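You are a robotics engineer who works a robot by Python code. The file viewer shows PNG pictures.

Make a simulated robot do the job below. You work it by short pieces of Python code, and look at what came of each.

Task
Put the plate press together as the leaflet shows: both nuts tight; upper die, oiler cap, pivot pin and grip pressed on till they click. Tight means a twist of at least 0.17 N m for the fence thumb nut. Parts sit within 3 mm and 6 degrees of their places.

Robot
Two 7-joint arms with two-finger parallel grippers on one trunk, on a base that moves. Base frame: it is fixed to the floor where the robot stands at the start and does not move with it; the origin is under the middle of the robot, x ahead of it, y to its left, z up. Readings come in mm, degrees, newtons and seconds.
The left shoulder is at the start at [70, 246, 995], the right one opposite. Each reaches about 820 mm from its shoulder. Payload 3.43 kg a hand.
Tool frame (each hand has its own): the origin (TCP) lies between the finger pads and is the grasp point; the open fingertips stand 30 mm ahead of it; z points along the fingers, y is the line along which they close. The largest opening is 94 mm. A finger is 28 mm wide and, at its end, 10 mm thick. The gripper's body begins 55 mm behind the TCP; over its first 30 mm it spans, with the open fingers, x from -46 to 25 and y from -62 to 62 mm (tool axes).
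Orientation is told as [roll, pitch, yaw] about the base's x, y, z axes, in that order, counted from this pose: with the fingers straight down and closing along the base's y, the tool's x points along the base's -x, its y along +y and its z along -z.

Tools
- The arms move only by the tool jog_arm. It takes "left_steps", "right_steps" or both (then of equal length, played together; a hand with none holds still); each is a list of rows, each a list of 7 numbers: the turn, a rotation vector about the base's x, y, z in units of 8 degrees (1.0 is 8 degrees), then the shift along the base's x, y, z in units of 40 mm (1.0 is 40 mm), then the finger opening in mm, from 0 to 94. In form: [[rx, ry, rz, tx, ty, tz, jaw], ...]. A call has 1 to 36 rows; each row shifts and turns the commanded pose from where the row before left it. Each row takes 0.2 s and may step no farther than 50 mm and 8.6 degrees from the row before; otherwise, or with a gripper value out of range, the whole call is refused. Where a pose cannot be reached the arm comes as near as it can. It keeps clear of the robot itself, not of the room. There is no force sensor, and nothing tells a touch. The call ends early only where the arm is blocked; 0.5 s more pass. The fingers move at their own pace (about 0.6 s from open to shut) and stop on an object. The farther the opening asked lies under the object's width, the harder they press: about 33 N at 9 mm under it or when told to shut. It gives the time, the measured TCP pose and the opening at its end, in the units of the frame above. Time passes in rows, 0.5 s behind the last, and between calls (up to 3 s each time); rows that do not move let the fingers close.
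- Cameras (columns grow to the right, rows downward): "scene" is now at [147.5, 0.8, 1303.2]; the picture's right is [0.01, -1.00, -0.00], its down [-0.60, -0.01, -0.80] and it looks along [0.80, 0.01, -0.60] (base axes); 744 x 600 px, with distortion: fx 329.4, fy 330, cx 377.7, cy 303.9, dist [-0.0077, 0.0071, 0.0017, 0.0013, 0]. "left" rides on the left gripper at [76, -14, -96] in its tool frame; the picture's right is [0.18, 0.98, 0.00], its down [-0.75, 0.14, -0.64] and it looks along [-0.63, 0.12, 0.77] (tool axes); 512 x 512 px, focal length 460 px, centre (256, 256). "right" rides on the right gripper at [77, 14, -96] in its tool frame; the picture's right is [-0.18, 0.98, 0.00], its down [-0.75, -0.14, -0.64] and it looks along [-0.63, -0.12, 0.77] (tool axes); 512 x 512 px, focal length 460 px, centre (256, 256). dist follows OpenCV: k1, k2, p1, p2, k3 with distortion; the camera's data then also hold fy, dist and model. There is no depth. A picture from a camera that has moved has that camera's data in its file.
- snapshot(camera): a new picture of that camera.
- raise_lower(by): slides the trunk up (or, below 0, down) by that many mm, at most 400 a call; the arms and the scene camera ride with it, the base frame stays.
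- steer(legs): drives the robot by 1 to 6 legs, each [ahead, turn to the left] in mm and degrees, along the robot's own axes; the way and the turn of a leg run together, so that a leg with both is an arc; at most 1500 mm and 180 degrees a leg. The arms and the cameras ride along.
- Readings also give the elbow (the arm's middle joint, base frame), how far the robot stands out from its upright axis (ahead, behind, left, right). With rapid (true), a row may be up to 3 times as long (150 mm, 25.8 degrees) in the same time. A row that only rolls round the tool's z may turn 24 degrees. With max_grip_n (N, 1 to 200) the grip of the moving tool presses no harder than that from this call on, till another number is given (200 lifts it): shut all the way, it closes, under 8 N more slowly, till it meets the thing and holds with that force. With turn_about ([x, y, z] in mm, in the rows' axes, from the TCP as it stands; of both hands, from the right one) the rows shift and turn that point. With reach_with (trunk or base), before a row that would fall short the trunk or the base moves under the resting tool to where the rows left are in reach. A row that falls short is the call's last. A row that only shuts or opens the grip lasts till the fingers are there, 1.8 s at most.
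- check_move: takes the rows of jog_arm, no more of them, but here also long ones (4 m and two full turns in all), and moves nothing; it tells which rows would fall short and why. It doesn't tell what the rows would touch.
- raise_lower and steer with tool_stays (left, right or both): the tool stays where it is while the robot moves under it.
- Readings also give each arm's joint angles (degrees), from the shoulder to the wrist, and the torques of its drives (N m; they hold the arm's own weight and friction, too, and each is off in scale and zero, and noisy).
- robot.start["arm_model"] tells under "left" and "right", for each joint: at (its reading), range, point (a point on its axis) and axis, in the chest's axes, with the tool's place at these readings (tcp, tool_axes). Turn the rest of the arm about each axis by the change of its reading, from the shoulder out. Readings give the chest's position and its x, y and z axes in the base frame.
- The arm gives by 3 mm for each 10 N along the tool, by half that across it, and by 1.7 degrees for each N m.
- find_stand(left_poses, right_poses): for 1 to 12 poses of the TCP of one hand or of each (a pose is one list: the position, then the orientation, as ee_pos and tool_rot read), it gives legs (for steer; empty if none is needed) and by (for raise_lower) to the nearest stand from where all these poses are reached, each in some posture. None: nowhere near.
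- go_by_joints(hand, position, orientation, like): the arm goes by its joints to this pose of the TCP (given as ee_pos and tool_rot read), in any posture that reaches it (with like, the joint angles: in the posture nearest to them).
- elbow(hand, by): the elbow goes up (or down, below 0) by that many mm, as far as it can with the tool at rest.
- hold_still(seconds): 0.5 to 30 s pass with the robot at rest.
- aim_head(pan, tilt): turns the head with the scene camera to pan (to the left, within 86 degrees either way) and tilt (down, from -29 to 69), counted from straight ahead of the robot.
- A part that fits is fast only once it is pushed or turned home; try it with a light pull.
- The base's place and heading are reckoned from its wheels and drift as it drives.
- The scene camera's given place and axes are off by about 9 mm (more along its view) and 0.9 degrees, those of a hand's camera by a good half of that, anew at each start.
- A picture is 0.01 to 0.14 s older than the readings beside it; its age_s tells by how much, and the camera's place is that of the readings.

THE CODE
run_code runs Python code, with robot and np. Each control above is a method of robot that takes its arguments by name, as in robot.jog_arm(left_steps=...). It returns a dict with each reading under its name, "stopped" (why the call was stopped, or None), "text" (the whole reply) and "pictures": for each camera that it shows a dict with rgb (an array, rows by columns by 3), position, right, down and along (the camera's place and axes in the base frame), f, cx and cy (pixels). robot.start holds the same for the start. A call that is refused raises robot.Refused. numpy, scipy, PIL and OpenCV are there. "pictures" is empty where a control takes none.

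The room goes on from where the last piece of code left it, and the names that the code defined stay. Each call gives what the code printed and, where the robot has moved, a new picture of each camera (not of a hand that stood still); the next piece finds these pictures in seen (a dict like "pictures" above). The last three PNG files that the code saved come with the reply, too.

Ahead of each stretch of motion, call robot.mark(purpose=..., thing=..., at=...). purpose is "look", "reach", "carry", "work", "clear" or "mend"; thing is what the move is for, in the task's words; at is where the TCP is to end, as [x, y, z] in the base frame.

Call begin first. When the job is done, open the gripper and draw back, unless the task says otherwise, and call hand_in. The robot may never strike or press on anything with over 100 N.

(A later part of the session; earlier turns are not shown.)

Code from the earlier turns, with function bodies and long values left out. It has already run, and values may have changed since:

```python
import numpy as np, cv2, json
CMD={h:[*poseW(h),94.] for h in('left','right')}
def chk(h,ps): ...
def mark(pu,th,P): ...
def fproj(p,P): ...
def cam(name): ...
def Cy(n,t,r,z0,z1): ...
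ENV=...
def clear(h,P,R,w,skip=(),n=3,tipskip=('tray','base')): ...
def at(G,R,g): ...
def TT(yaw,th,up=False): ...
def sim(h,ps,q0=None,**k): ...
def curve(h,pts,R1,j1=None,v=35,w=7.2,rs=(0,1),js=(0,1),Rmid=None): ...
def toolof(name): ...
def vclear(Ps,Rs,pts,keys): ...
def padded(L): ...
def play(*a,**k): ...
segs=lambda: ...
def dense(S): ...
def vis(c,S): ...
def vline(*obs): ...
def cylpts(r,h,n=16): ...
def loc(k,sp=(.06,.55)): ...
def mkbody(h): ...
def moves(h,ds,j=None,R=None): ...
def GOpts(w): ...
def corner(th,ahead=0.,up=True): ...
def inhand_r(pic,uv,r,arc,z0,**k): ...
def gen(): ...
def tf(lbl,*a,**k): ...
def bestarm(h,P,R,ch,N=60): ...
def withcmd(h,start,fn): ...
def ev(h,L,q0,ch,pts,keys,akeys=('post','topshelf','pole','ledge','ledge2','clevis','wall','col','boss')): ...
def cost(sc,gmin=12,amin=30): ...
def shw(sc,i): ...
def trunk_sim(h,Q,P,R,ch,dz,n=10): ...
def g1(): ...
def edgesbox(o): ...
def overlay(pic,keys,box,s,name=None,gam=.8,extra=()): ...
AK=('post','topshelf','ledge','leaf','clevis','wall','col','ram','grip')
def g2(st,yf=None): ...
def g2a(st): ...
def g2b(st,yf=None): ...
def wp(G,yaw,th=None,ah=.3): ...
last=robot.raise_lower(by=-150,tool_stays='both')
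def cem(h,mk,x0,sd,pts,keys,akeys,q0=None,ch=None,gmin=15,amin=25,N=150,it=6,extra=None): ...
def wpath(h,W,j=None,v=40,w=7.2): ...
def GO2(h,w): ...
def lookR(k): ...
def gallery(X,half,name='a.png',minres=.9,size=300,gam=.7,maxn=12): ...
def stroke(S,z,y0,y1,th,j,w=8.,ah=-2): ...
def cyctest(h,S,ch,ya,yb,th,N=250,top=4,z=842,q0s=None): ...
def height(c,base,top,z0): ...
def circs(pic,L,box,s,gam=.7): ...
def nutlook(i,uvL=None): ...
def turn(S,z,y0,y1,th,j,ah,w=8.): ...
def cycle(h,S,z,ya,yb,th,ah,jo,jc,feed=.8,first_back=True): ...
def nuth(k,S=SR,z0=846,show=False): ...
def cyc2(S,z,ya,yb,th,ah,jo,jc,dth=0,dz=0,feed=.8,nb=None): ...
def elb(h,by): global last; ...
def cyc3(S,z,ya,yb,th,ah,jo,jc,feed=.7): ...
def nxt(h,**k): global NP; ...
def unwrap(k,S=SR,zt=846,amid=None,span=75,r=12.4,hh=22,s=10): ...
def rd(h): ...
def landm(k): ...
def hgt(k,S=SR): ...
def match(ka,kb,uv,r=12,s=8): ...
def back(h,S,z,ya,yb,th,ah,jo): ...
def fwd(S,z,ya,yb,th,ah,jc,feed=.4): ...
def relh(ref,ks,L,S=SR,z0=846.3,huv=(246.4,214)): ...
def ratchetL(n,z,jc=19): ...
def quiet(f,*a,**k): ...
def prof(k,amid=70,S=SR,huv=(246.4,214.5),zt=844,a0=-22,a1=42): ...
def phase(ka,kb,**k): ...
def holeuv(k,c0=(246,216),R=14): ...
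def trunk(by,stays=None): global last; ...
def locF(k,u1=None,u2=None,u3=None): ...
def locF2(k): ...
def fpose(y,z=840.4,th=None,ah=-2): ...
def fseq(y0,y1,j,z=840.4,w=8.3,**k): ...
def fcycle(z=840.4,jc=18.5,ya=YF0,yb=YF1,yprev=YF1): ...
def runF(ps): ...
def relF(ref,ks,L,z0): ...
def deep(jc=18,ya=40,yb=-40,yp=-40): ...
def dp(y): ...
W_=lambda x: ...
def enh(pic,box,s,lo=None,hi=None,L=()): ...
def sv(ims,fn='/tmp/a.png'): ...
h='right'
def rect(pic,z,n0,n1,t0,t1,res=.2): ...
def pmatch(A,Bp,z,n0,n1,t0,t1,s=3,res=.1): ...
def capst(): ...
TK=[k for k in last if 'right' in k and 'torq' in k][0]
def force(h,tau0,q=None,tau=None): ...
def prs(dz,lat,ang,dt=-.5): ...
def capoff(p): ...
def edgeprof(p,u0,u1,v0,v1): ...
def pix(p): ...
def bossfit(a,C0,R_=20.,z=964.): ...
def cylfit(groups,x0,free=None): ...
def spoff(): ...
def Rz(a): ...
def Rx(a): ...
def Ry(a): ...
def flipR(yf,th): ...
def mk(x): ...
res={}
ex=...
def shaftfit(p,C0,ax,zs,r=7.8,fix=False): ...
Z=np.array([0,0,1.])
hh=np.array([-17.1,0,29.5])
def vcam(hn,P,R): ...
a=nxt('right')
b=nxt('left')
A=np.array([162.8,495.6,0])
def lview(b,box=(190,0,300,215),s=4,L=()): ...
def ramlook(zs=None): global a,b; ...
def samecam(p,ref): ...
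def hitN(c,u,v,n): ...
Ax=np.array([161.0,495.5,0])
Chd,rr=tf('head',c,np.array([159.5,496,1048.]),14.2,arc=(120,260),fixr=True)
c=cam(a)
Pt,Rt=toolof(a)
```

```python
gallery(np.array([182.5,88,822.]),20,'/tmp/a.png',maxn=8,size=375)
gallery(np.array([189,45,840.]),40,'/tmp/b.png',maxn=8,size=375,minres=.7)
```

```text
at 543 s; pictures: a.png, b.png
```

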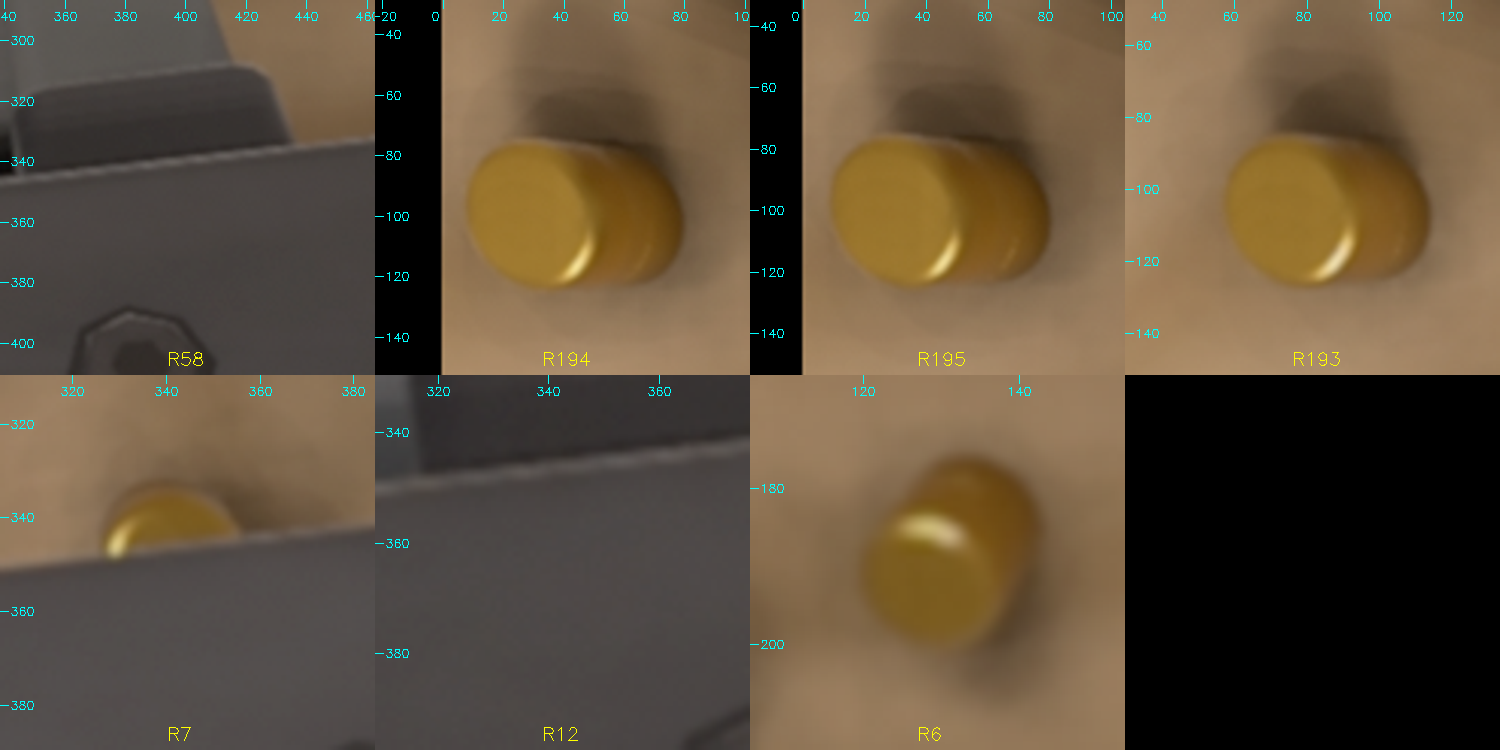

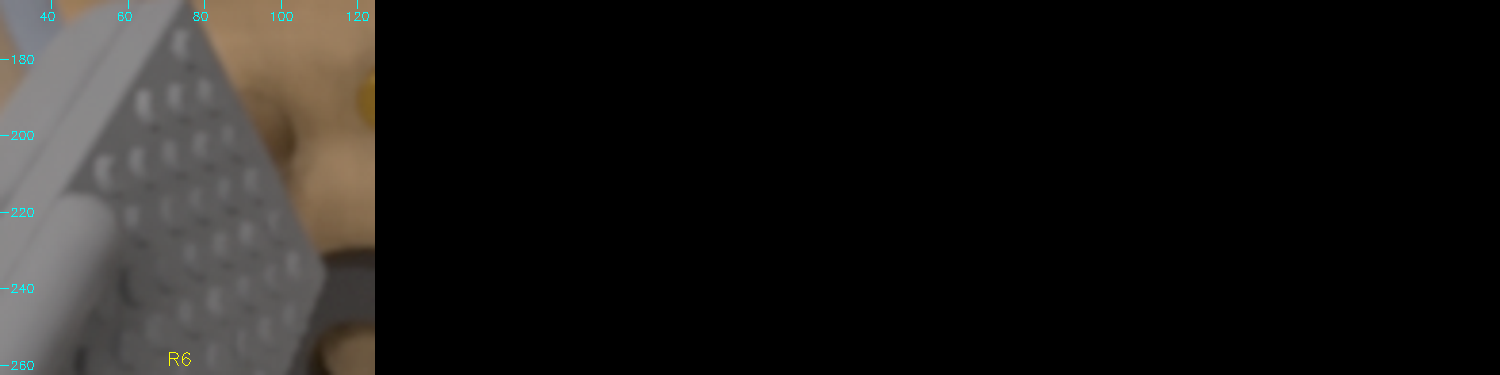

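```python
x=cylfit([('R194',[(79.5,102),(77,113),(70,120.5),(76,89),(68,80.5)],812.3,'r'),('R194',[(8.3,97),(11,85),(19,77),(27,74.5),(12,110),(21,120),(33,124)],'z','r')],dict(n=182,t=88,r=7.5,z=829))
x=cylfit([('R193',[(114,106),(111.5,117),(105,123),(110,94),(102,87)],812.3,'r'),('R193',[(57,103),(60,93),(67,86.5),(75,84.5),(60.5,115),(69,124),(80,127.5)],'z','r')],dict(n=182,t=88,r=7.5,z=829))
D=np.array([x['n'],x['t'],0]);samecam(b,'L205')
ob_=[enh('R194',[0,60,100,140],6,L=[(D+[0,0,812.3],x['r']),(D+[0,0,x['z']],x['r'])]),enh(b,[200,185,255,225],12,0,150,L=[(A+[0,0,z],rr) for z,rr in ((922.5,20),(911,7.95),(903,3.7))]),enh(b,[220,30,290,85],8,0,200,L=[(A+[0,0,z],rr) for z,rr in ((1009,14.2),(1022,14.2))])]
sv(ob_)
```

```text
{'n': 179.78, 't': 88.91, 'r': 7.26, 'z': 830.05} [-0.1 -0.1  0.1  0.1  0.2  0.  -0.1 -0.1 -0.   0.1  0.1 -0.1]
{'n': 180.32, 't': 88.5, 'r': 7.46, 'z': 829.22} [-0.1 -0.1 -0.1  0.1  0.2  0.1 -0.1 -0.2 -0.1  0.   0.   0.2]
at 543 s; pictures: a.png
```

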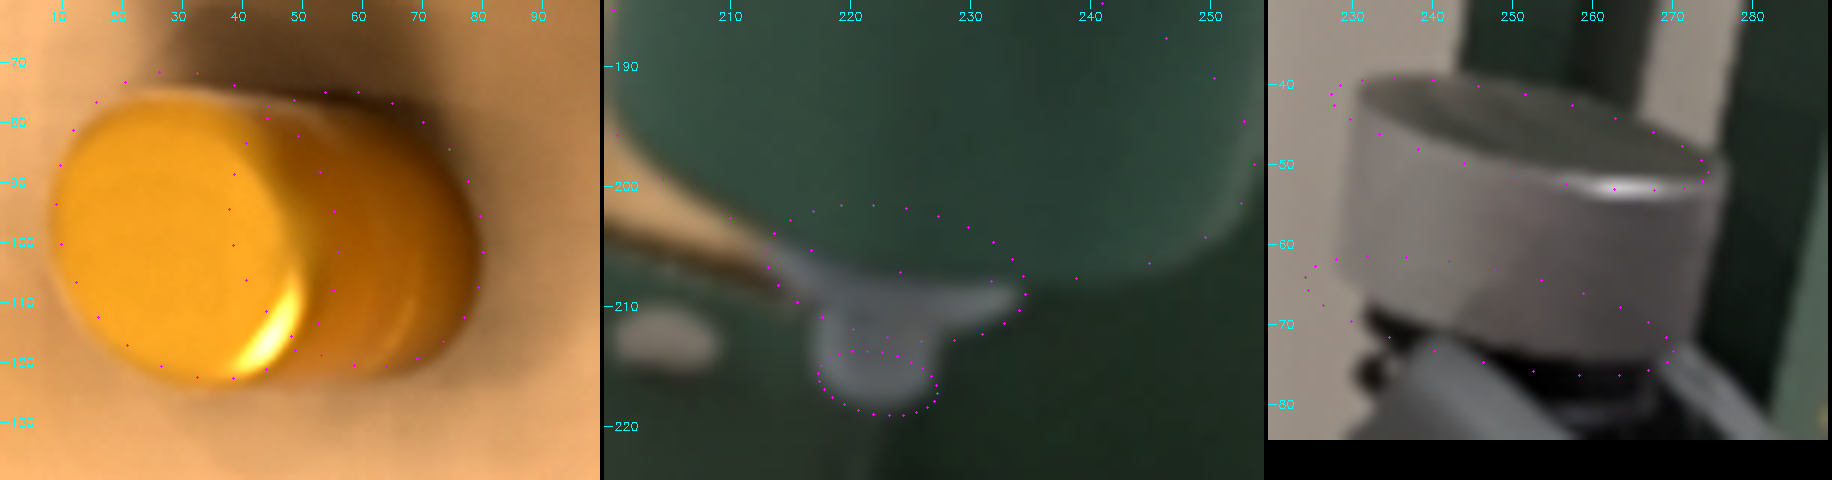

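```python
for k in ('ram','ramhead'): del ENV[k]
ENV['ramP']=Cy(162.8,495.6,14.3,1007,1021.5);ENV['ramtipP']=Cy(162.8,495.6,8,902,921);ENV['boss']=Cy(162.8,495.6,20,920.5,964)
ENV['udie']=Cy(180.3,88.6,7.5,812,830.5)
def cornerD(th,ahead=0.):
    s,c_=np.sin(np.radians(th)),np.cos(np.radians(th));return np.array([14-ahead*c_,0,29.2+ahead*s])
def wd(G,yaw,th,ah=2.):
    R=TT(yaw,th,False);return at(G,R,cornerD(th,ah)),R
print(np.allclose(flipR(0,64),TT(0,116,False)))
for y,t in ((-70,32),(-60,32),(-80,32),(-70,38),(-55,38),(0,12)):
    P,R=wd((180.3,88.6,815),y,t);print(y,t,clear(h,P,R,26,('udie',),3),(P+R@np.array([77,14,-96.])).round())
for y,t in ((0,32),(0,38),(-15,38)):
    P,R=wd((162.8,495.6,1024.5),y,t);print('set',y,t,clear(h,P,R,24,('ramP',),3))
P0,R0,_=CMD[h]
rel=[(P0,R0,33.),(P0+[-6,0,1.5],R0,34.),(P0+[-24,0,4],R0,34.)]
keys=['col','arm','boss','clevis','oiler','lever','grip','pin','springP','ramP','nutF','peg1','base','tang','tray']
pts=GO2(h,30)
for y,t in ((-70,36),(-55,36)):
    Pg,Rg=wd((180.3,88.6,815),y,t)
    def mk(x): return withcmd(h,rel[-1],lambda:curve(h,[P0+[-55,-12,14],(x[0],x[1],x[2]),(x[3],x[4],x[5]),Pg+[x[8],x[9],60],Pg+[0,0,22]],Rg,27,rs=(x[6],x[7]),w=8,Rmid=[TT(y*x[10],(116+t)/2,False)]))
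    def ex(sc,X,L):
        PS,RS=padded([l[1:-2] for l in L]);return 2*np.maximum(0,22-vclear(PS,RS,pts,keys))
    ps=cem(h,mk,[85,400,1000,130,220,960,.02,.92,-8,20,.35],[10,15,15,15,30,15,.01,.03,5,5,.1],pts,keys,AK,gmin=10,amin=35,N=70,it=4,extra=ex)
    qd=sim(h,rel[1:]+ps+[(Pg,Rg,26)],skip=('udie','ramP','springP','seatP','boss','arm'))
    res[y,t]=ps
```

```text
True
-70 32 [(10.1, 'pin*'), (16.3, 'bench*'), (23.4, 'peg2W*')] [152. 208. 888.]
-60 32 [(7.4, 'pin*'), (16.3, 'bench*'), (26.7, 'peg2W*')] [132. 201. 888.]
-80 32 [(12.7, 'pin*'), (16.3, 'bench*'), (21.2, 'peg2W*')] [173. 211. 888.]
-70 38 [(11.6, 'pin*'), (16.4, 'bench*'), (21.2, 'peg2W*')] [149. 214. 875.]
-55 38 [(7.6, 'pin*'), (16.4, 'bench*'), (21.1, 'grip')] [118. 202. 875.]
0 12 [(1.0, 'pin*'), (16.2, 'bench*'), (26.0, 'grip')] [ 91. 103. 924.]
set 0 32 [(12.1, 'clevis*'), (17.8, 'springP*'), (54.8, 'seatP*')]
set 0 38 [(12.1, 'clevis*'), (17.9, 'springP*'), (54.9, 'seatP*')]
set -15 38 [(10.8, 'clevis*'), (17.9, 'springP*'), (54.9, 'seatP*')]
Traceback (most recent call last):
  File "code336", line 22, in <module>
    ps=cem(h,mk,[85,400,1000,130,220,960,.02,.92,-8,20,.35],[10,15,15,15,30,15,.01,.03,5,5,.1],pts,keys,AK,gmin=10,amin=35,N=70,it=4,extra=ex)
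  File "code142", line 4, in cem
    X=x0+sd*rng.normal(size=(N,len(x0)));X[0]=best[1] if k else x0;L=[mk(x) for x in X];sc=ev(h,L,q0,ch,pts,keys,akeys);J=cost(sc,gmin,amin)+(0 if extra is None else extra(sc,X,L));I=np.argsort(J)
                                                                                           ~~^^^^^^^^^^^^^^^^^^^^^^^^^^
  File "code124", line 8, in ev
    ca=varm(PP.reshape(-1,7,3),list(akeys)).reshape(len(L),-1).min(1);cg=vclear(PS,RS,pts,keys);body=np.maximum(0,(-8-QQ[:,:,1])*(QQ[:,:,0]<125)).max(1)
       ~~~~^^^^^^^^^^^^^^^^^^^^^^^^^^^^^^^^
  File "code28", line 33, in varm
    return np.min([(sdf(ENV[k],X).reshape(S.shape[:2])-Rr).min(1) for k in (keys or BIG)],0)
                        ~~~^^^
KeyError: 'ram'
at 543 s; pictures: none, as the robot has not moved
```

```python
AK=('post','topshelf','ledge','leaf','clevis','wall','col','grip','lever','bench')
for y,t in ((-70,36),(-55,36)):
    Pg,Rg=wd((180.3,88.6,815),y,t)
    ps=cem(h,mk,[85,400,1000,130,220,960,.02,.92,-8,20,.35],[10,15,15,15,30,15,.01,.03,5,5,.1],pts,keys,AK,gmin=10,amin=35,N=70,it=4,extra=ex)
    qd=sim(h,rel[1:]+ps+[(Pg,Rg,26)],skip=('udie','ramP','springP','seatP','boss','arm'))
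    res[y,t]=ps
```

```text
16.0 [76.7, 391.3, 1026.9, 119.8, 253.8, 969.2, 0.0, 1.0, -5.0, 15.4, 0.6] {'err': 0, 'mg': 17, 'step': 12, 'arm': 86, 'grip': 11, 'n': 16, 'body': 0, 'q': [37, 46, 125, 87, -12, 103, -114]}
 arm [(54, 'bench', 0), (82, 'tang', 0), (83, 'lever', 0)] grip [(5.6, 'clevis*', 0), (11.1, 'pin*', 18), (16.4, 'bench*', 18), (22.0, 'peg2W*', 18)] arms 75 jmargin 17 end q [35, 44, 125, 84, -13, 100, -112]
21.7 [79.0, 400.1, 1012.5, 137.5, 211.1, 947.6, 0.1, 0.9, -8.2, 17.5, 0.5] {'err': 0, 'mg': 15, 'step': 12, 'arm': 76, 'grip': 7, 'n': 16, 'body': 0, 'q': [45, 55, 110, 93, 1, 87, -111]}
 arm [(54, 'bench', 0), (75, 'post', 15), (82, 'tang', 0)] grip [(5.6, 'clevis*', 0), (7.0, 'pin*', 17), (16.4, 'bench*', 18), (21.3, 'grip', 18)] arms 75 jmargin 15 end q [43, 53, 110, 90, 0, 84, -109]
at 543 s; pictures: none, as the robot has not moved
```

```python
Pg,Rg=wd((180.3,88.6,815),-70,36);ps_d=res[-70,36]
qd=sim(h,rel[1:]+ps_d+[(Pg,Rg,26)],skip=('udie','ramP','springP','seatP','boss','arm'))
Ps_,Rs_=wd((162.8,495.6,1024.5),0,36)
st=(Pg+[0,0,12],Rg,4.)
p1=withcmd(h,st,lambda:curve(h,[Pg+[-5,15,60],(120,260,985),(85,410,1055),Ps_+[-35,0,10],Ps_+[0,0,5],Ps_],Rs_,rs=(.05,.8)))
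q1=sim(h,p1,q0=qd,skip=('udie','ramP'),w=15)
THD=94;Rd=TT(0,THD,False);gd=np.array([14+3.2,0,19.]);Pd=at((162.8,495.6,1021),Rd,gd)
def pitchpath(ths,G,ahs,j): return [(*wd(G,0,t,ah),j) for t,ah in zip(ths,ahs)]
p2=[]
for t in np.linspace(36,THD,9)[1:]:
    s=(t-36)/(THD-36);R=TT(0,t,False);p2.append((at((162.8,495.6,1024.5+1.5*np.sin(np.pi*s)),R,[14,0,29.2-10.2*s]),R,24.))
q2=sim(h,p2,q0=q1,skip=('udie',),w=24)
Rf=Rx(180)@Rd;Pf=at((162.8,495.6,898),Rf,gd);print(Pd,Pf,np.allclose(Rf,TT(0,180-THD,True)))
for sg in (1,-1):
    p3=withcmd(h,(Pd+[0,0,6],Rd,4.),lambda:curve(h,[Pd+[-45,0,8],(75,490,990),(80,495,915),Pf+[-40,0,0],Pf],Rf,rs=(.2,.8),w=8.3,Rmid=[Rx(sg*180*s)@Rd for s in (.25,.5,.75)]))
    print(sg,len(p3));q3=sim(h,p3,q0=q2,skip=('udie','ramP'),w=15)
```

```text
arm [(54, 'bench', 0), (82, 'tang', 0), (83, 'lever', 0)] grip [(5.6, 'clevis*', 0), (11.1, 'pin*', 18), (16.4, 'bench*', 18), (22.0, 'peg2W*', 18)] arms 75 jmargin 17 end q [35, 44, 125, 84, -13, 100, -112]
 arm [(87, 'post', 9), (97, 'topshelf', 9), (111, 'ledge', 0)] grip [(14.7, 'clevis*', 13), (17.9, 'springP*', 16), (25.8, 'pin*', 0), (42.6, 'col*', 8)] arms 103 jmargin 7 end q [59, 21, 109, 115, -10, 120, -152]
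 arm [(129, 'clevis', 0), (143, 'ramP', 7), (146, 'boss', 7)] grip [(1.9, 'ramP*', 1), (12.1, 'clevis*', 0), (17.4, 'springP*', 1), (54.4, 'seatP*', 1)] arms 74 jmargin 20 end q [48, 26, 84, 115, -81, 102, -117]
[ 142.6  495.6 1036.8] [142.6 495.6 882.2] True
1 26
 arm [(56, 'bench', 25), (87, 'tang', 25), (88, 'lever', 25)] grip [(7.0, 'ramtipP*', 25), (17.6, 'ldieP*', 24), (22.3, 'clevis*', 0), (22.5, 'base', 25)] arms 76 jmargin 22 end q [44, 19, 74, 93, -78, 97, 83]
-1 26
 UNREACHED 470.2 [7, 8, 9, 10, 11, 12, 13, 14, 15, 16, 17, 18, 19, 20, 21, 22, 23, 24, 25]
 arm [(-57, 'tray', 19), (-51, 'lever', 19), (-46, 'lsup2', 15)] grip [(7.0, 'ramtipP*', 25), (17.6, 'ldieP*', 24), (22.3, 'clevis*', 0), (22.5, 'base', 25)] arms 76 jmargin 10 end q [52, 47, 63, 61, -91, 103, -162]
at 543 s; pictures: none, as the robot has not moved
```

```python
rel=[(P0+[0,.6,0],R0,32.),(P0+[-6,1,1.5],R0,32.),(P0+[-24,1,4],R0,32.)]
chk(h,rel+ps_d);print([p[0].round().tolist() for p in ps_d])
mark('clear','ram',rel[-1][0]);r=play(right=rel[:1])
mark('reach','upper die',Pg);r=play(right=rel[1:]+ps_d)
a=nxt('right');b=nxt('left');samecam(b,'L205');c=cam(a);Pt,Rt=toolof(a);print(a,b,'corner',Pt+Rt@cornerD(36,2))
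D=np.array([180.3,88.6,0]);u2=fproj(c,D+[0,0,822])[0].astype(int)
sv([enh(a,[u2[0]-50,u2[1]-60,u2[0]+50,u2[1]+60],7,L=[(D+[0,0,812.3],7.4),(D+[0,0,829.5],7.4)]),enh(b,[195,25,300,230],4.1,0,170,L=[(A+[0,0,z],rr) for z,rr in ((911,7.95),(903,3.7),(1022,14.2))])])
```

```text
every row is in reach
[[89.0, 484.0, 994.0], [82.0, 460.0, 1007.0], [78.0, 428.0, 1020.0], [77.0, 395.0, 1027.0], [80.0, 363.0, 1023.0], [88.0, 333.0, 1011.0], [100.0, 304.0, 996.0], [111.0, 276.0, 980.0], [122.0, 246.0, 966.0], [134.0, 216.0, 955.0], [145.0, 185.0, 946.0], [157.0, 154.0, 935.0], [167.0, 127.0, 920.0], [174.0, 107.0, 901.0], [177.0, 99.0, 880.0], [178.0, 96.0, 869.0]]
["right joints allow a turn about the tool's z of: [290.0, -110.0]"]
right P [142.9 495.3 983.7] err [-0.3  0.6  3. ] rot err [-0.2 -0.2  0.3] jaw 32.2 elbow [-100.1  204.2 1051.8] q [45.8, 18.4, 74.5, 90.6, -110.8, 111.6, -101.1]
["right joints allow a turn about the tool's z of: [300.0, -120.0]"]
right P [175.3  97.7 871.9] err [-2.4  1.7  3. ] rot err [-0.2 -0.1 -0. ] jaw 27.7 elbow [-167.8   84.5 1093. ] q [38.4, 46.2, 123.0, 87.7, -11.6, 103.6, -112.8]
R220 L221 corner [178.8  89.9 840. ]
at 548 s; pictures: scene, right, a.png
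```

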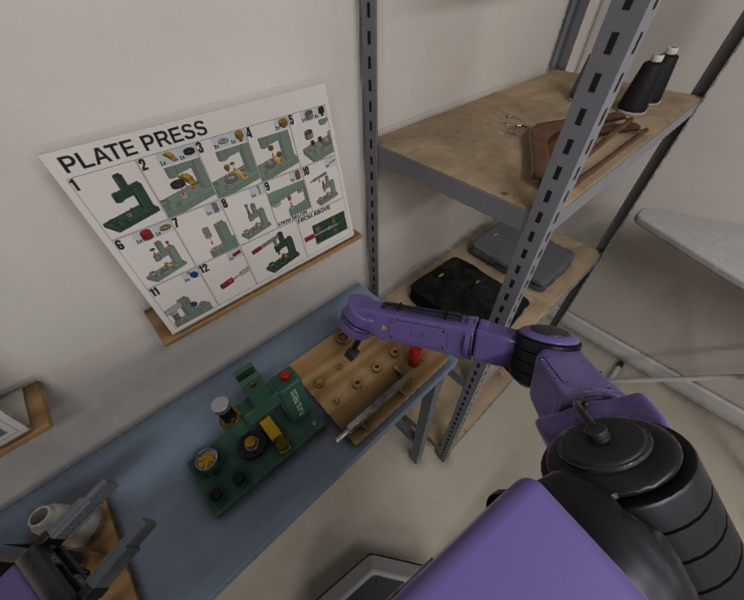

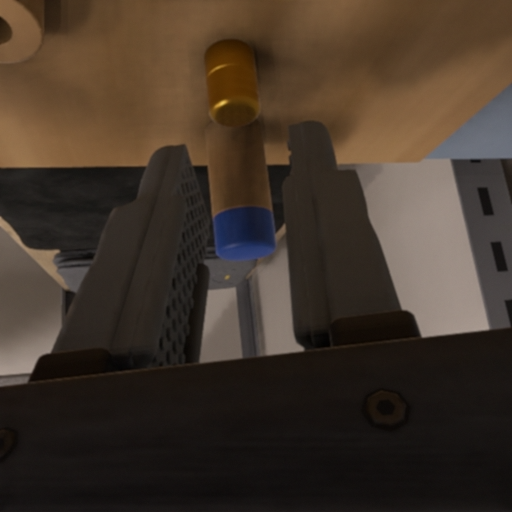

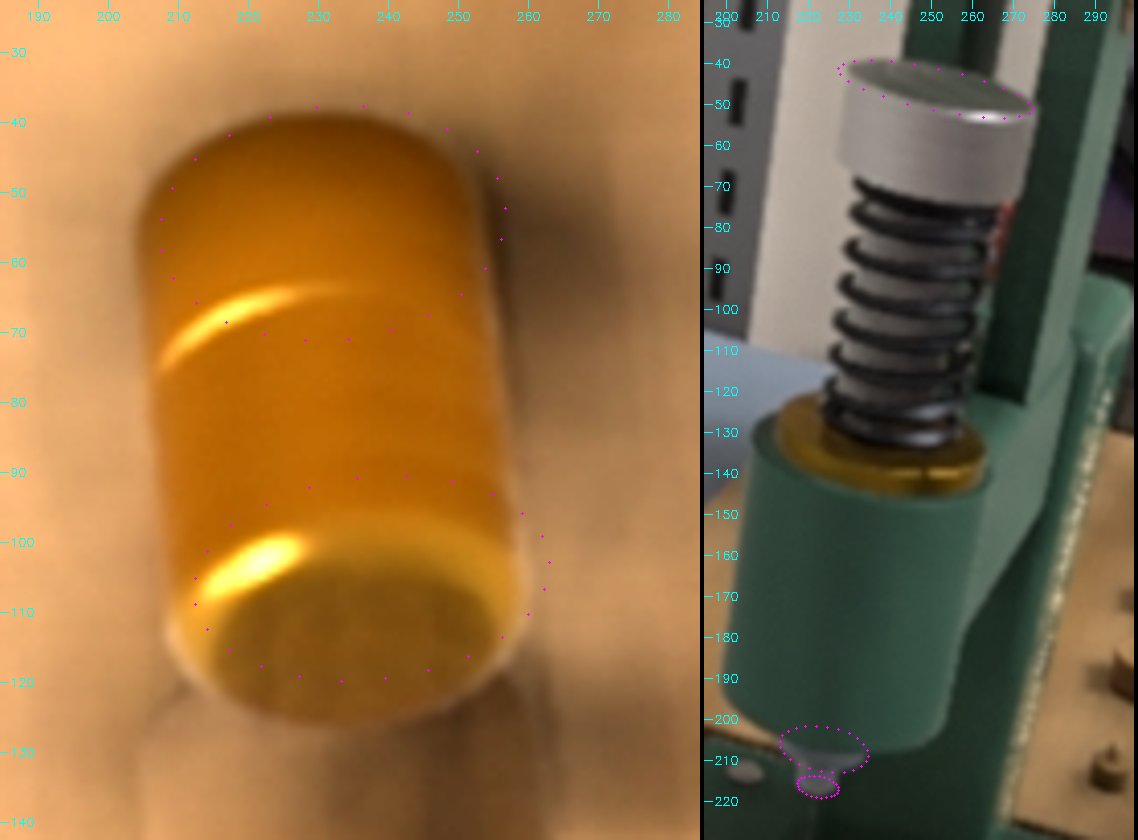

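```python
o=shaftfit(a,D,Z,[816,820,824,828],r=7.4)
xd=cylfit([(a,[(204,57),(207,48),(216,42),(231,38),(243,40),(251,47)],812.0,'r'),(a,[(208.5,111),(214,102),(236,95.5),(254,99),(260,107)],'z','r')],dict(n=180,t=88,r=7.4,z=830),free=['n','t','z'])
Pn=np.array([189,45,0.]);shaftfit(a,Pn,Z,[820,835,850,854],r=12)
sv([enh(a,[180,100,300,280],5,0,130,L=[(Pn+[0,0,z],rr) for z,rr in ((812,11.5),(847,12.3),(857,12.3))])])
```

```text
R220 lat dir [ 1.   0.2 -0. ] [(816.0, -0.96, 7.5), (820.0, -1.02, 7.47), (824.0, -1.32, 7.17), (828.0, -0.42, 6.39)]
{'n': 179.38, 't': 87.96, 'r': 7.4, 'z': 830.56} [-0.   0.  -0.3  0.1  0.2 -0.   0.2  0.2 -0.1  0.   0. ]
R220 lat dir [ 1.   0.2 -0. ] [(820.0, -1.63, 10.64), (835.0, -2.06, 11.4), (850.0, -1.88, 11.4), (854.0, 0.02, 13.27)]
at 548 s; pictures: a.png
```

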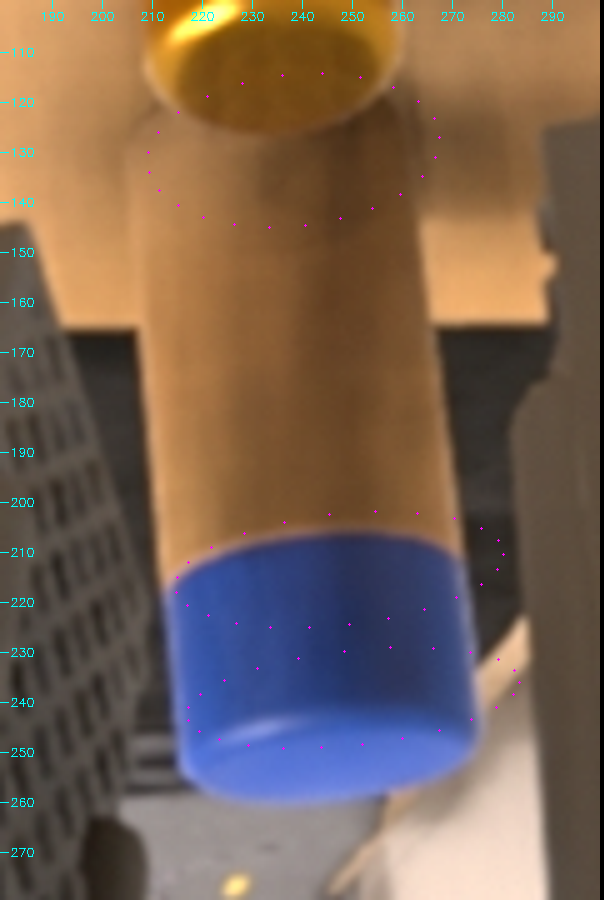

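```python
D=np.array([179.4,88,0]);ENV['pin']=Cy(187.5,45,12,812,862);ENV['udie']=Cy(179.8,88.3,7.5,812,832)
dd=np.array([-.5,-1.4,-23.3])
r=play(right=moves(h,[dd*[1,1,.4],dd*[1,1,.8],dd],25))
a=nxt('right');c=cam(a);Pt,Rt=toolof(a);G=Pt+Rt@cornerD(36,2);print(a,'corner',G)
o=shaftfit(a,D,Z,[815,818,821,824],r=7.4)
u2=fproj(c,D+[0,0,822])[0].astype(int)
sv([enh(a,[u2[0]-60,u2[1]-70,u2[0]+60,u2[1]+70],6,0,120,L=[(D+[0,0,812],7.4),(D+[0,0,830.6],7.4),(D+[0,0,831.9],6)])])
```

```text
["right joints allow a turn about the tool's z of: [290.0, -120.0]"]
right P [176.8  95.5 846.8] err [-0.4  0.9  1.2] rot err [ 0.1  0.3 -0.1] jaw 24.7 elbow [-168.1   90.7 1084.9] q [37.3, 44.4, 122.5, 83.8, -10.9, 99.7, -110.8]
R222 corner [179.7  87.8 814.4]
R222 lat dir [ 1.   0.2 -0. ] [(815.0, 0.68, 7.6), (818.0, 0.86, 7.34), (821.0, -0.57, 6.15), (824.0, 0.65, 7.37)]
at 549 s; pictures: scene, right, a.png
```

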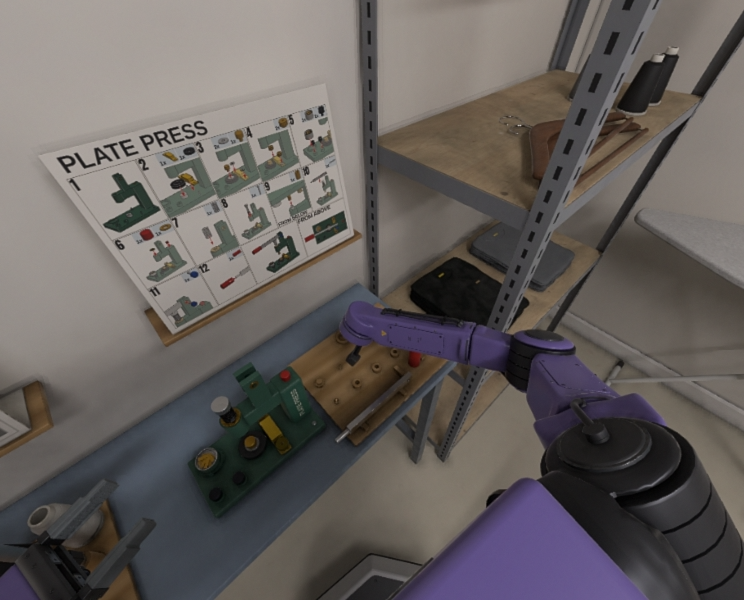

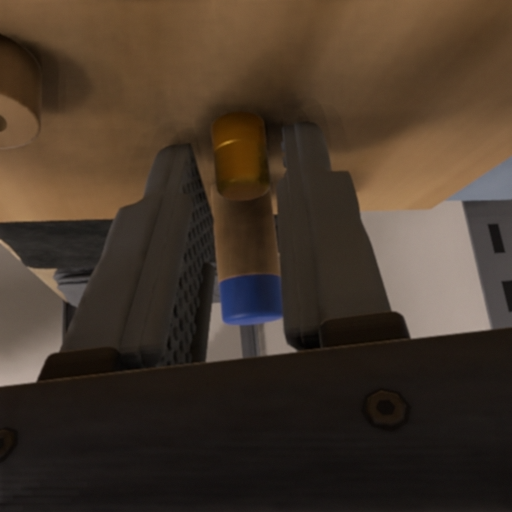

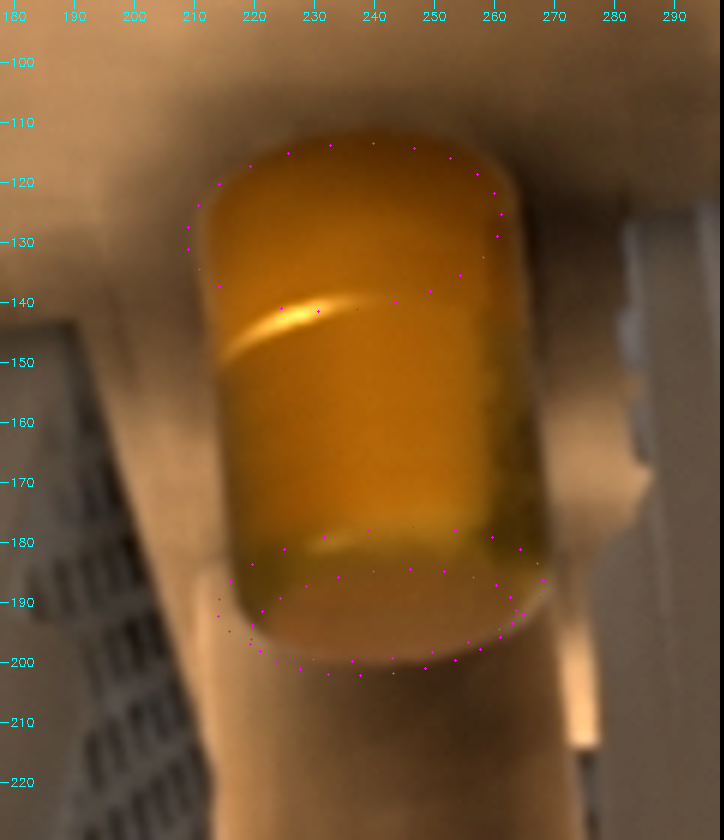

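```python
r=play(right=moves(h,[(.4,.1,0)],19)+moves(h,[(.4,.1,0)]*3,6))
a=nxt('right');c=cam(a);Pt,Rt=toolof(a);adie=a
xd=cylfit([('R222',[(212,126),(217,118.5),(227,113.5),(242,111),(255,114),(263,121)],811.8,'r')],dict(n=180,t=88,r=7.4,z=830),free=['n','t'])
P2,R2=toolof('R222');hd_=R2.T@(np.array([xd['n'],xd['t'],811.8])-P2);hd_[1]=0;dax=R2.T@Z;print('die bottom in hand',hd_,dax)
Db=Pt+Rt@hd_;u2=fproj(c,Db+[0,0,10])[0].astype(int)
sv([enh(a,[u2[0]-60,u2[1]-70,u2[0]+60,u2[1]+70],6,0,120,L=[(Db,7.4),(Db+[0,0,18.6],7.4),(Db+[0,0,19.9],6)])])
P0,R0,_=CMD[h];Rs_=TT(0,36,False);Ps_=at((162.8,495.6,1021+6),Rs_,hd_)-[0,1,1.5]
diepts=np.array([hd_+dax*z for z in (0,10,20)])
st=(P0+[0,0,12],R0,6.)
keys=['col','arm','clevis','oiler','lever','grip','pin']
pts=np.vstack([GO2(h,15),diepts])
def mk(x): return withcmd(h,st,lambda:curve(h,[P0+[-4,14,55],(x[0],x[1],x[2]),(x[3],x[4],x[5]),Ps_+[-35,x[6],8],Ps_+[-10,1,3],Ps_],Rs_,rs=(x[7],x[8]),w=8))
def ex(sc,X,L):
    PS,RS=padded([l[1:-3] for l in L]);return 2*np.maximum(0,22-vclear(PS,RS,pts,keys+['ramP']))+np.maximum(0,16-sc['mg'])
ps=[st]+cem(h,mk,[120,260,985,85,410,1050,-3,.1,.9],[10,15,15,10,15,10,3,.05,.05],pts,keys,AK,gmin=8,amin=35,N=70,it=4,extra=ex)
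sim(h,ps,skip=('udie',),w=15);chk(h,ps);print([p[0].round().tolist() for p in ps])
```

```text
["right joints allow a turn about the tool's z of: [290.0, -120.0]"]
right P [178.2  95.7 848.1] err [0.7 1.1 2.5] rot err [-0.2  0.  -0.1] jaw 13.6 elbow [-167.2   90.8 1084.3] q [37.5, 44.3, 122.3, 83.8, -11.2, 99.7, -110.5]
{'n': 180.13, 't': 88.67, 'r': 7.4, 'z': 830.0} [-0.1 -0.  -0.   0.2 -0.1 -0.1]
die bottom in hand [14.4  0.  32.1] [-0.6 -0.  -0.8]
17.0 [136.2, 258.2, 993.1, 77.8, 459.4, 1035.7, -5.4, 0.3, 1.0] {'err': 0, 'mg': 16, 'step': 8, 'arm': 82, 'grip': 9, 'n': 17, 'body': 0, 'q': [61, 21, 109, 115, -9, 120, -151]}
 arm [(81, 'clevis', 6), (82, 'post', 6), (89, 'topshelf', 7)] grip [(6.0, 'ramP*', 17), (9.1, 'pin*', 0), (13.1, 'clevis*', 15), (21.5, 'springP*', 17)] arms 103 jmargin 16 end q [61, 21, 108, 115, -9, 120, -150]
every row is in reach
[[178.0, 95.0, 858.0], [175.0, 104.0, 890.0], [170.0, 122.0, 918.0], [164.0, 148.0, 940.0], [157.0, 176.0, 958.0], [150.0, 206.0, 973.0], [142.0, 237.0, 985.0], [133.0, 268.0, 996.0], [123.0, 300.0, 1003.0], [113.0, 332.0, 1009.0], [102.0, 364.0, 1013.0], [91.0, 396.0, 1018.0], [82.0, 428.0, 1025.0], [78.0, 459.0, 1035.0], [95.0, 478.0, 1056.0], [123.0, 490.0, 1068.0], [144.0, 496.0, 1063.0], [156.0, 495.0, 1060.0]]
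at 550 s; pictures: scene, right, a.png
```

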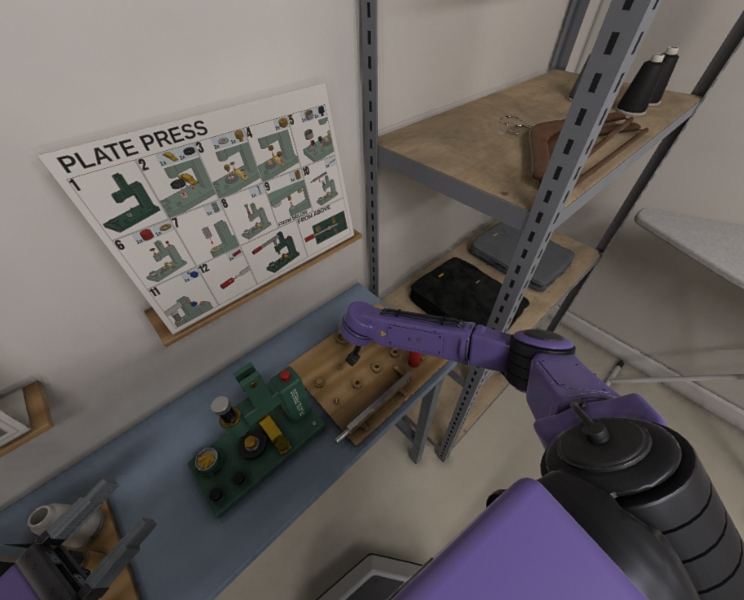

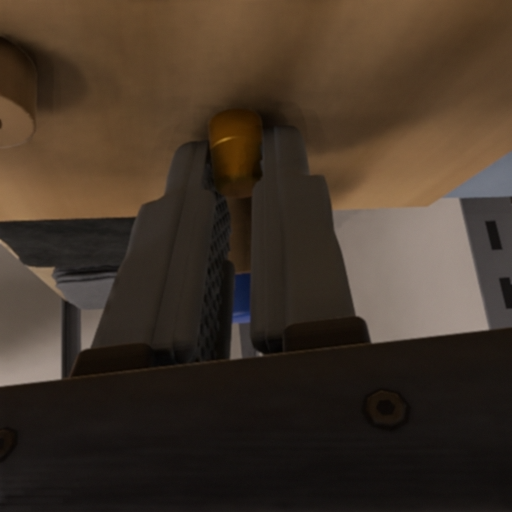

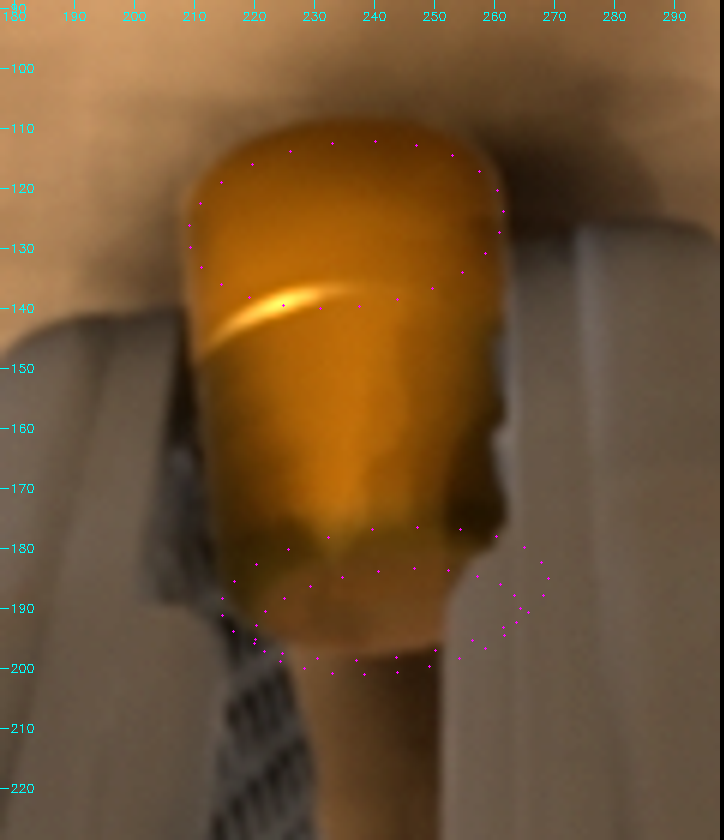

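```python
hd_=hd_-dax*1.0
for i,d_ in ((-5,(0,4,5)),(-4,(0,7,5)),(-3,(0,7,2)),(-2,(0,1,1)),(-1,(0,0,1))): ps[i]=(ps[i][0]+d_,ps[i][1],ps[i][2])
mark('carry','upper die',Ps_-[0,0,5])
r=play(right=ps)
a=nxt('right');b=nxt('left');samecam(b,'L205');c=cam(a);Pt,Rt=toolof(a);Db=Pt+Rt@hd_;print(a,b,'die bottom',Db)
Ch,_=tf('head',c,np.array([162.5,495.6,1021]),14.2,rad=2.5)
sv([enh(a,[160,40,320,220],4.5,0,150,L=[(Db,7.4),(Ch,14.2)]),enh(b,[215,0,295,85],9,0,170,L=[(A+[0,0,1022],14.2),(Db+[0,0,1],7.4)])])
```

```text
["right joints allow a turn about the tool's z of: [170.0, -90.0]"]
right P [ 155.4  496.7 1063.5] err [-0.2  2.1  2.5] rot err [ 0.1 -0.  -0.1] jaw 13.6 elbow [ -51.6  186.7 1126.6] q [60.7, 20.1, 108.9, 115.1, -9.5, 120.9, -151.1]
R224 L225 die bottom [ 162.7  495.6 1027.3]
head [ 161.8  494.6 1021. ] 13.72 0.08 [228.9 102.9]
at 554 s; pictures: scene, right, a.png
```

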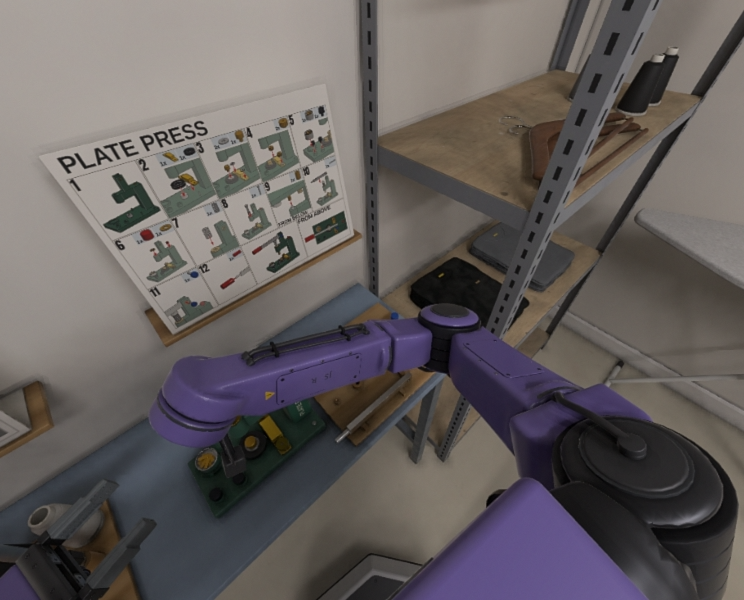

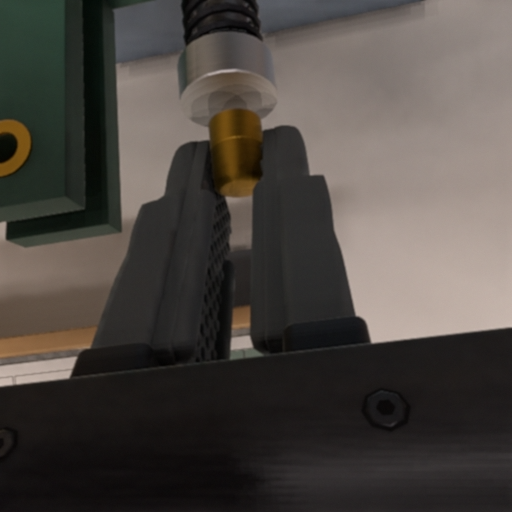

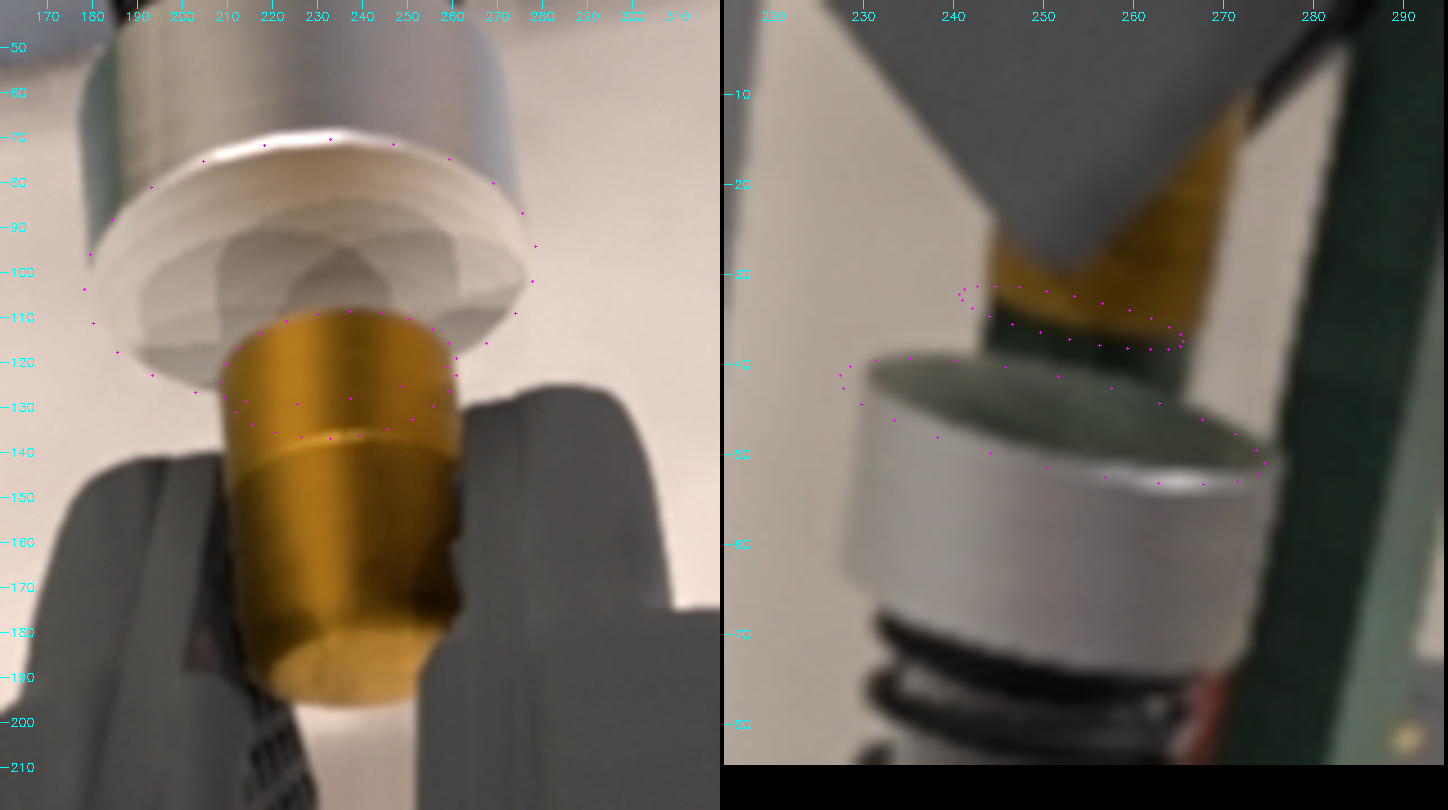

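```python
tau1=list(last[TK])
r=play(right=moves(h,[(-.3,-.3,-3.5),(-.3,-.3,-6),(-.3,-.3,-7.4)]))
a=nxt('right');b=nxt('left');samecam(b,'L205');c=cam(a);Pt,Rt=toolof(a);Db=Pt+Rt@hd_;print(a,b,'die bottom',Db,force(h,tau1))
sv([enh(a,[160,40,320,220],4.5,0,150),enh(b,[215,0,295,85],9,0,170,L=[(A+[0,0,1022],14.2)])])
```

```text
["right joints allow a turn about the tool's z of: [170.0, -100.0]"]
right P [ 154.6  495.9 1057.9] err [-0.7  1.6  4.3] rot err [ 0.2 -0.2 -0. ] jaw 13.6 elbow [ -51.1  184.8 1122.1] q [59.9, 20.3, 108.5, 115.0, -9.9, 119.9, -150.5]
R226 L227 die bottom [ 162.3  495.4 1022.2] [ 0.3  0.2 -0.8]
at 555 s; pictures: scene, right, a.png
```

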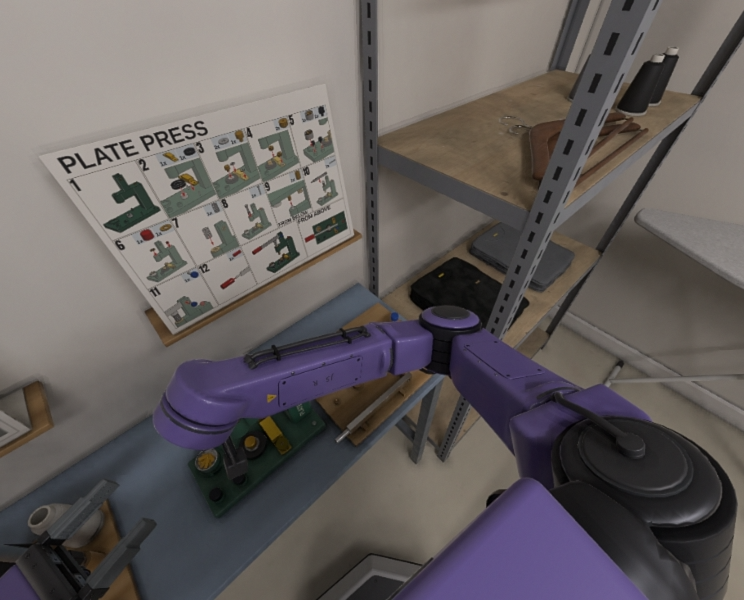

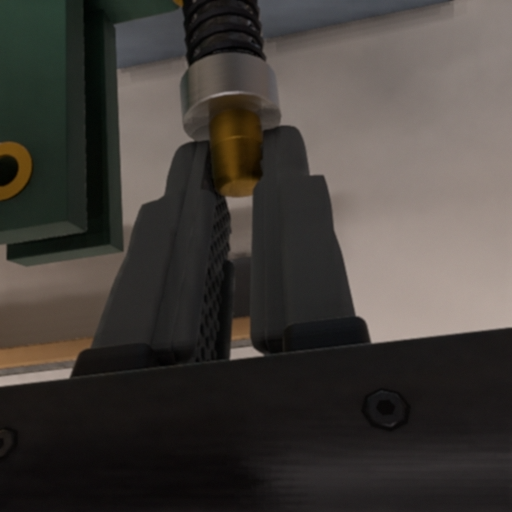

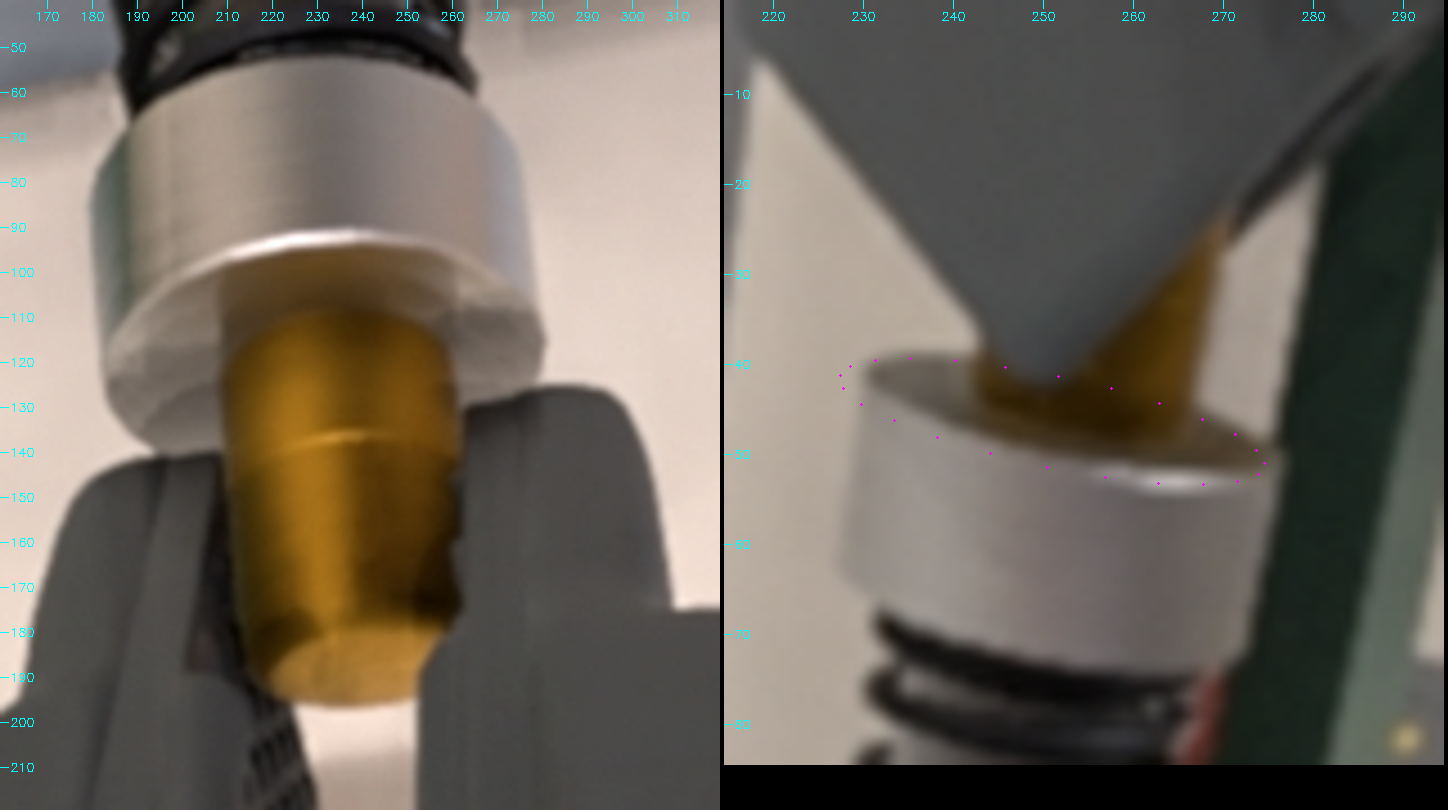

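```python
P0,R0,_=CMD[h];Dc=np.array([162.0,494.6,1021.3]);gd=np.array([19.,0,19.])
op=[(P0+[0,0,.8],R0,22.),(P0+[0,0,3],R0,28.)]
bias=np.array([.3,.8,2.])
p2=[]
for s in np.r_[np.linspace(0,1,9)[1:-1],.96,1]:
    t=36+(THD-36)*s;R=TT(0,t,False);p2.append((at(Dc-bias+[0,0,6.5+2.5*np.sin(np.pi*s)-1.5*s],R,[14,0,29.2-10.2*s]),R,28.))
sim(h,op+p2,skip=('udie',));chk(h,op+p2)
print(p2[-1][0]+p2[-1][1]@gd+bias)
mark('reach','upper die',p2[-1][0]);r=play(right=op)
b=nxt('left');samecam(b,'L205');a=nxt('right')
sv([enh(a,[160,40,320,220],4.5,0,150),enh(b,[215,0,295,85],9,0,170,L=[(A+[0,0,1022],14.2)])])
```

```text
arm [(126, 'clevis', 0), (144, 'ramP', 9), (145, 'post', 6)] grip [(0.4, 'ramP*', 0), (8.3, 'clevis*', 2), (15.9, 'springP*', 0), (52.9, 'seatP*', 0)] arms 76 jmargin 20 end q [49, 26, 83, 116, -80, 103, -117]
every row is in reach
[ 162.3  494.6 1021.3]
["right joints allow a turn about the tool's z of: [170.0, -100.0]"]
right P [ 154.9  494.8 1059.4] err [-0.4  0.5  2.8] rot err [ 0.2 -0.2 -0. ] jaw 27.7 elbow [ -51.8  187.3 1121.9] q [60.3, 20.5, 108.6, 115.1, -9.6, 120.1, -150.6]
at 557 s; pictures: scene, right, a.png
```

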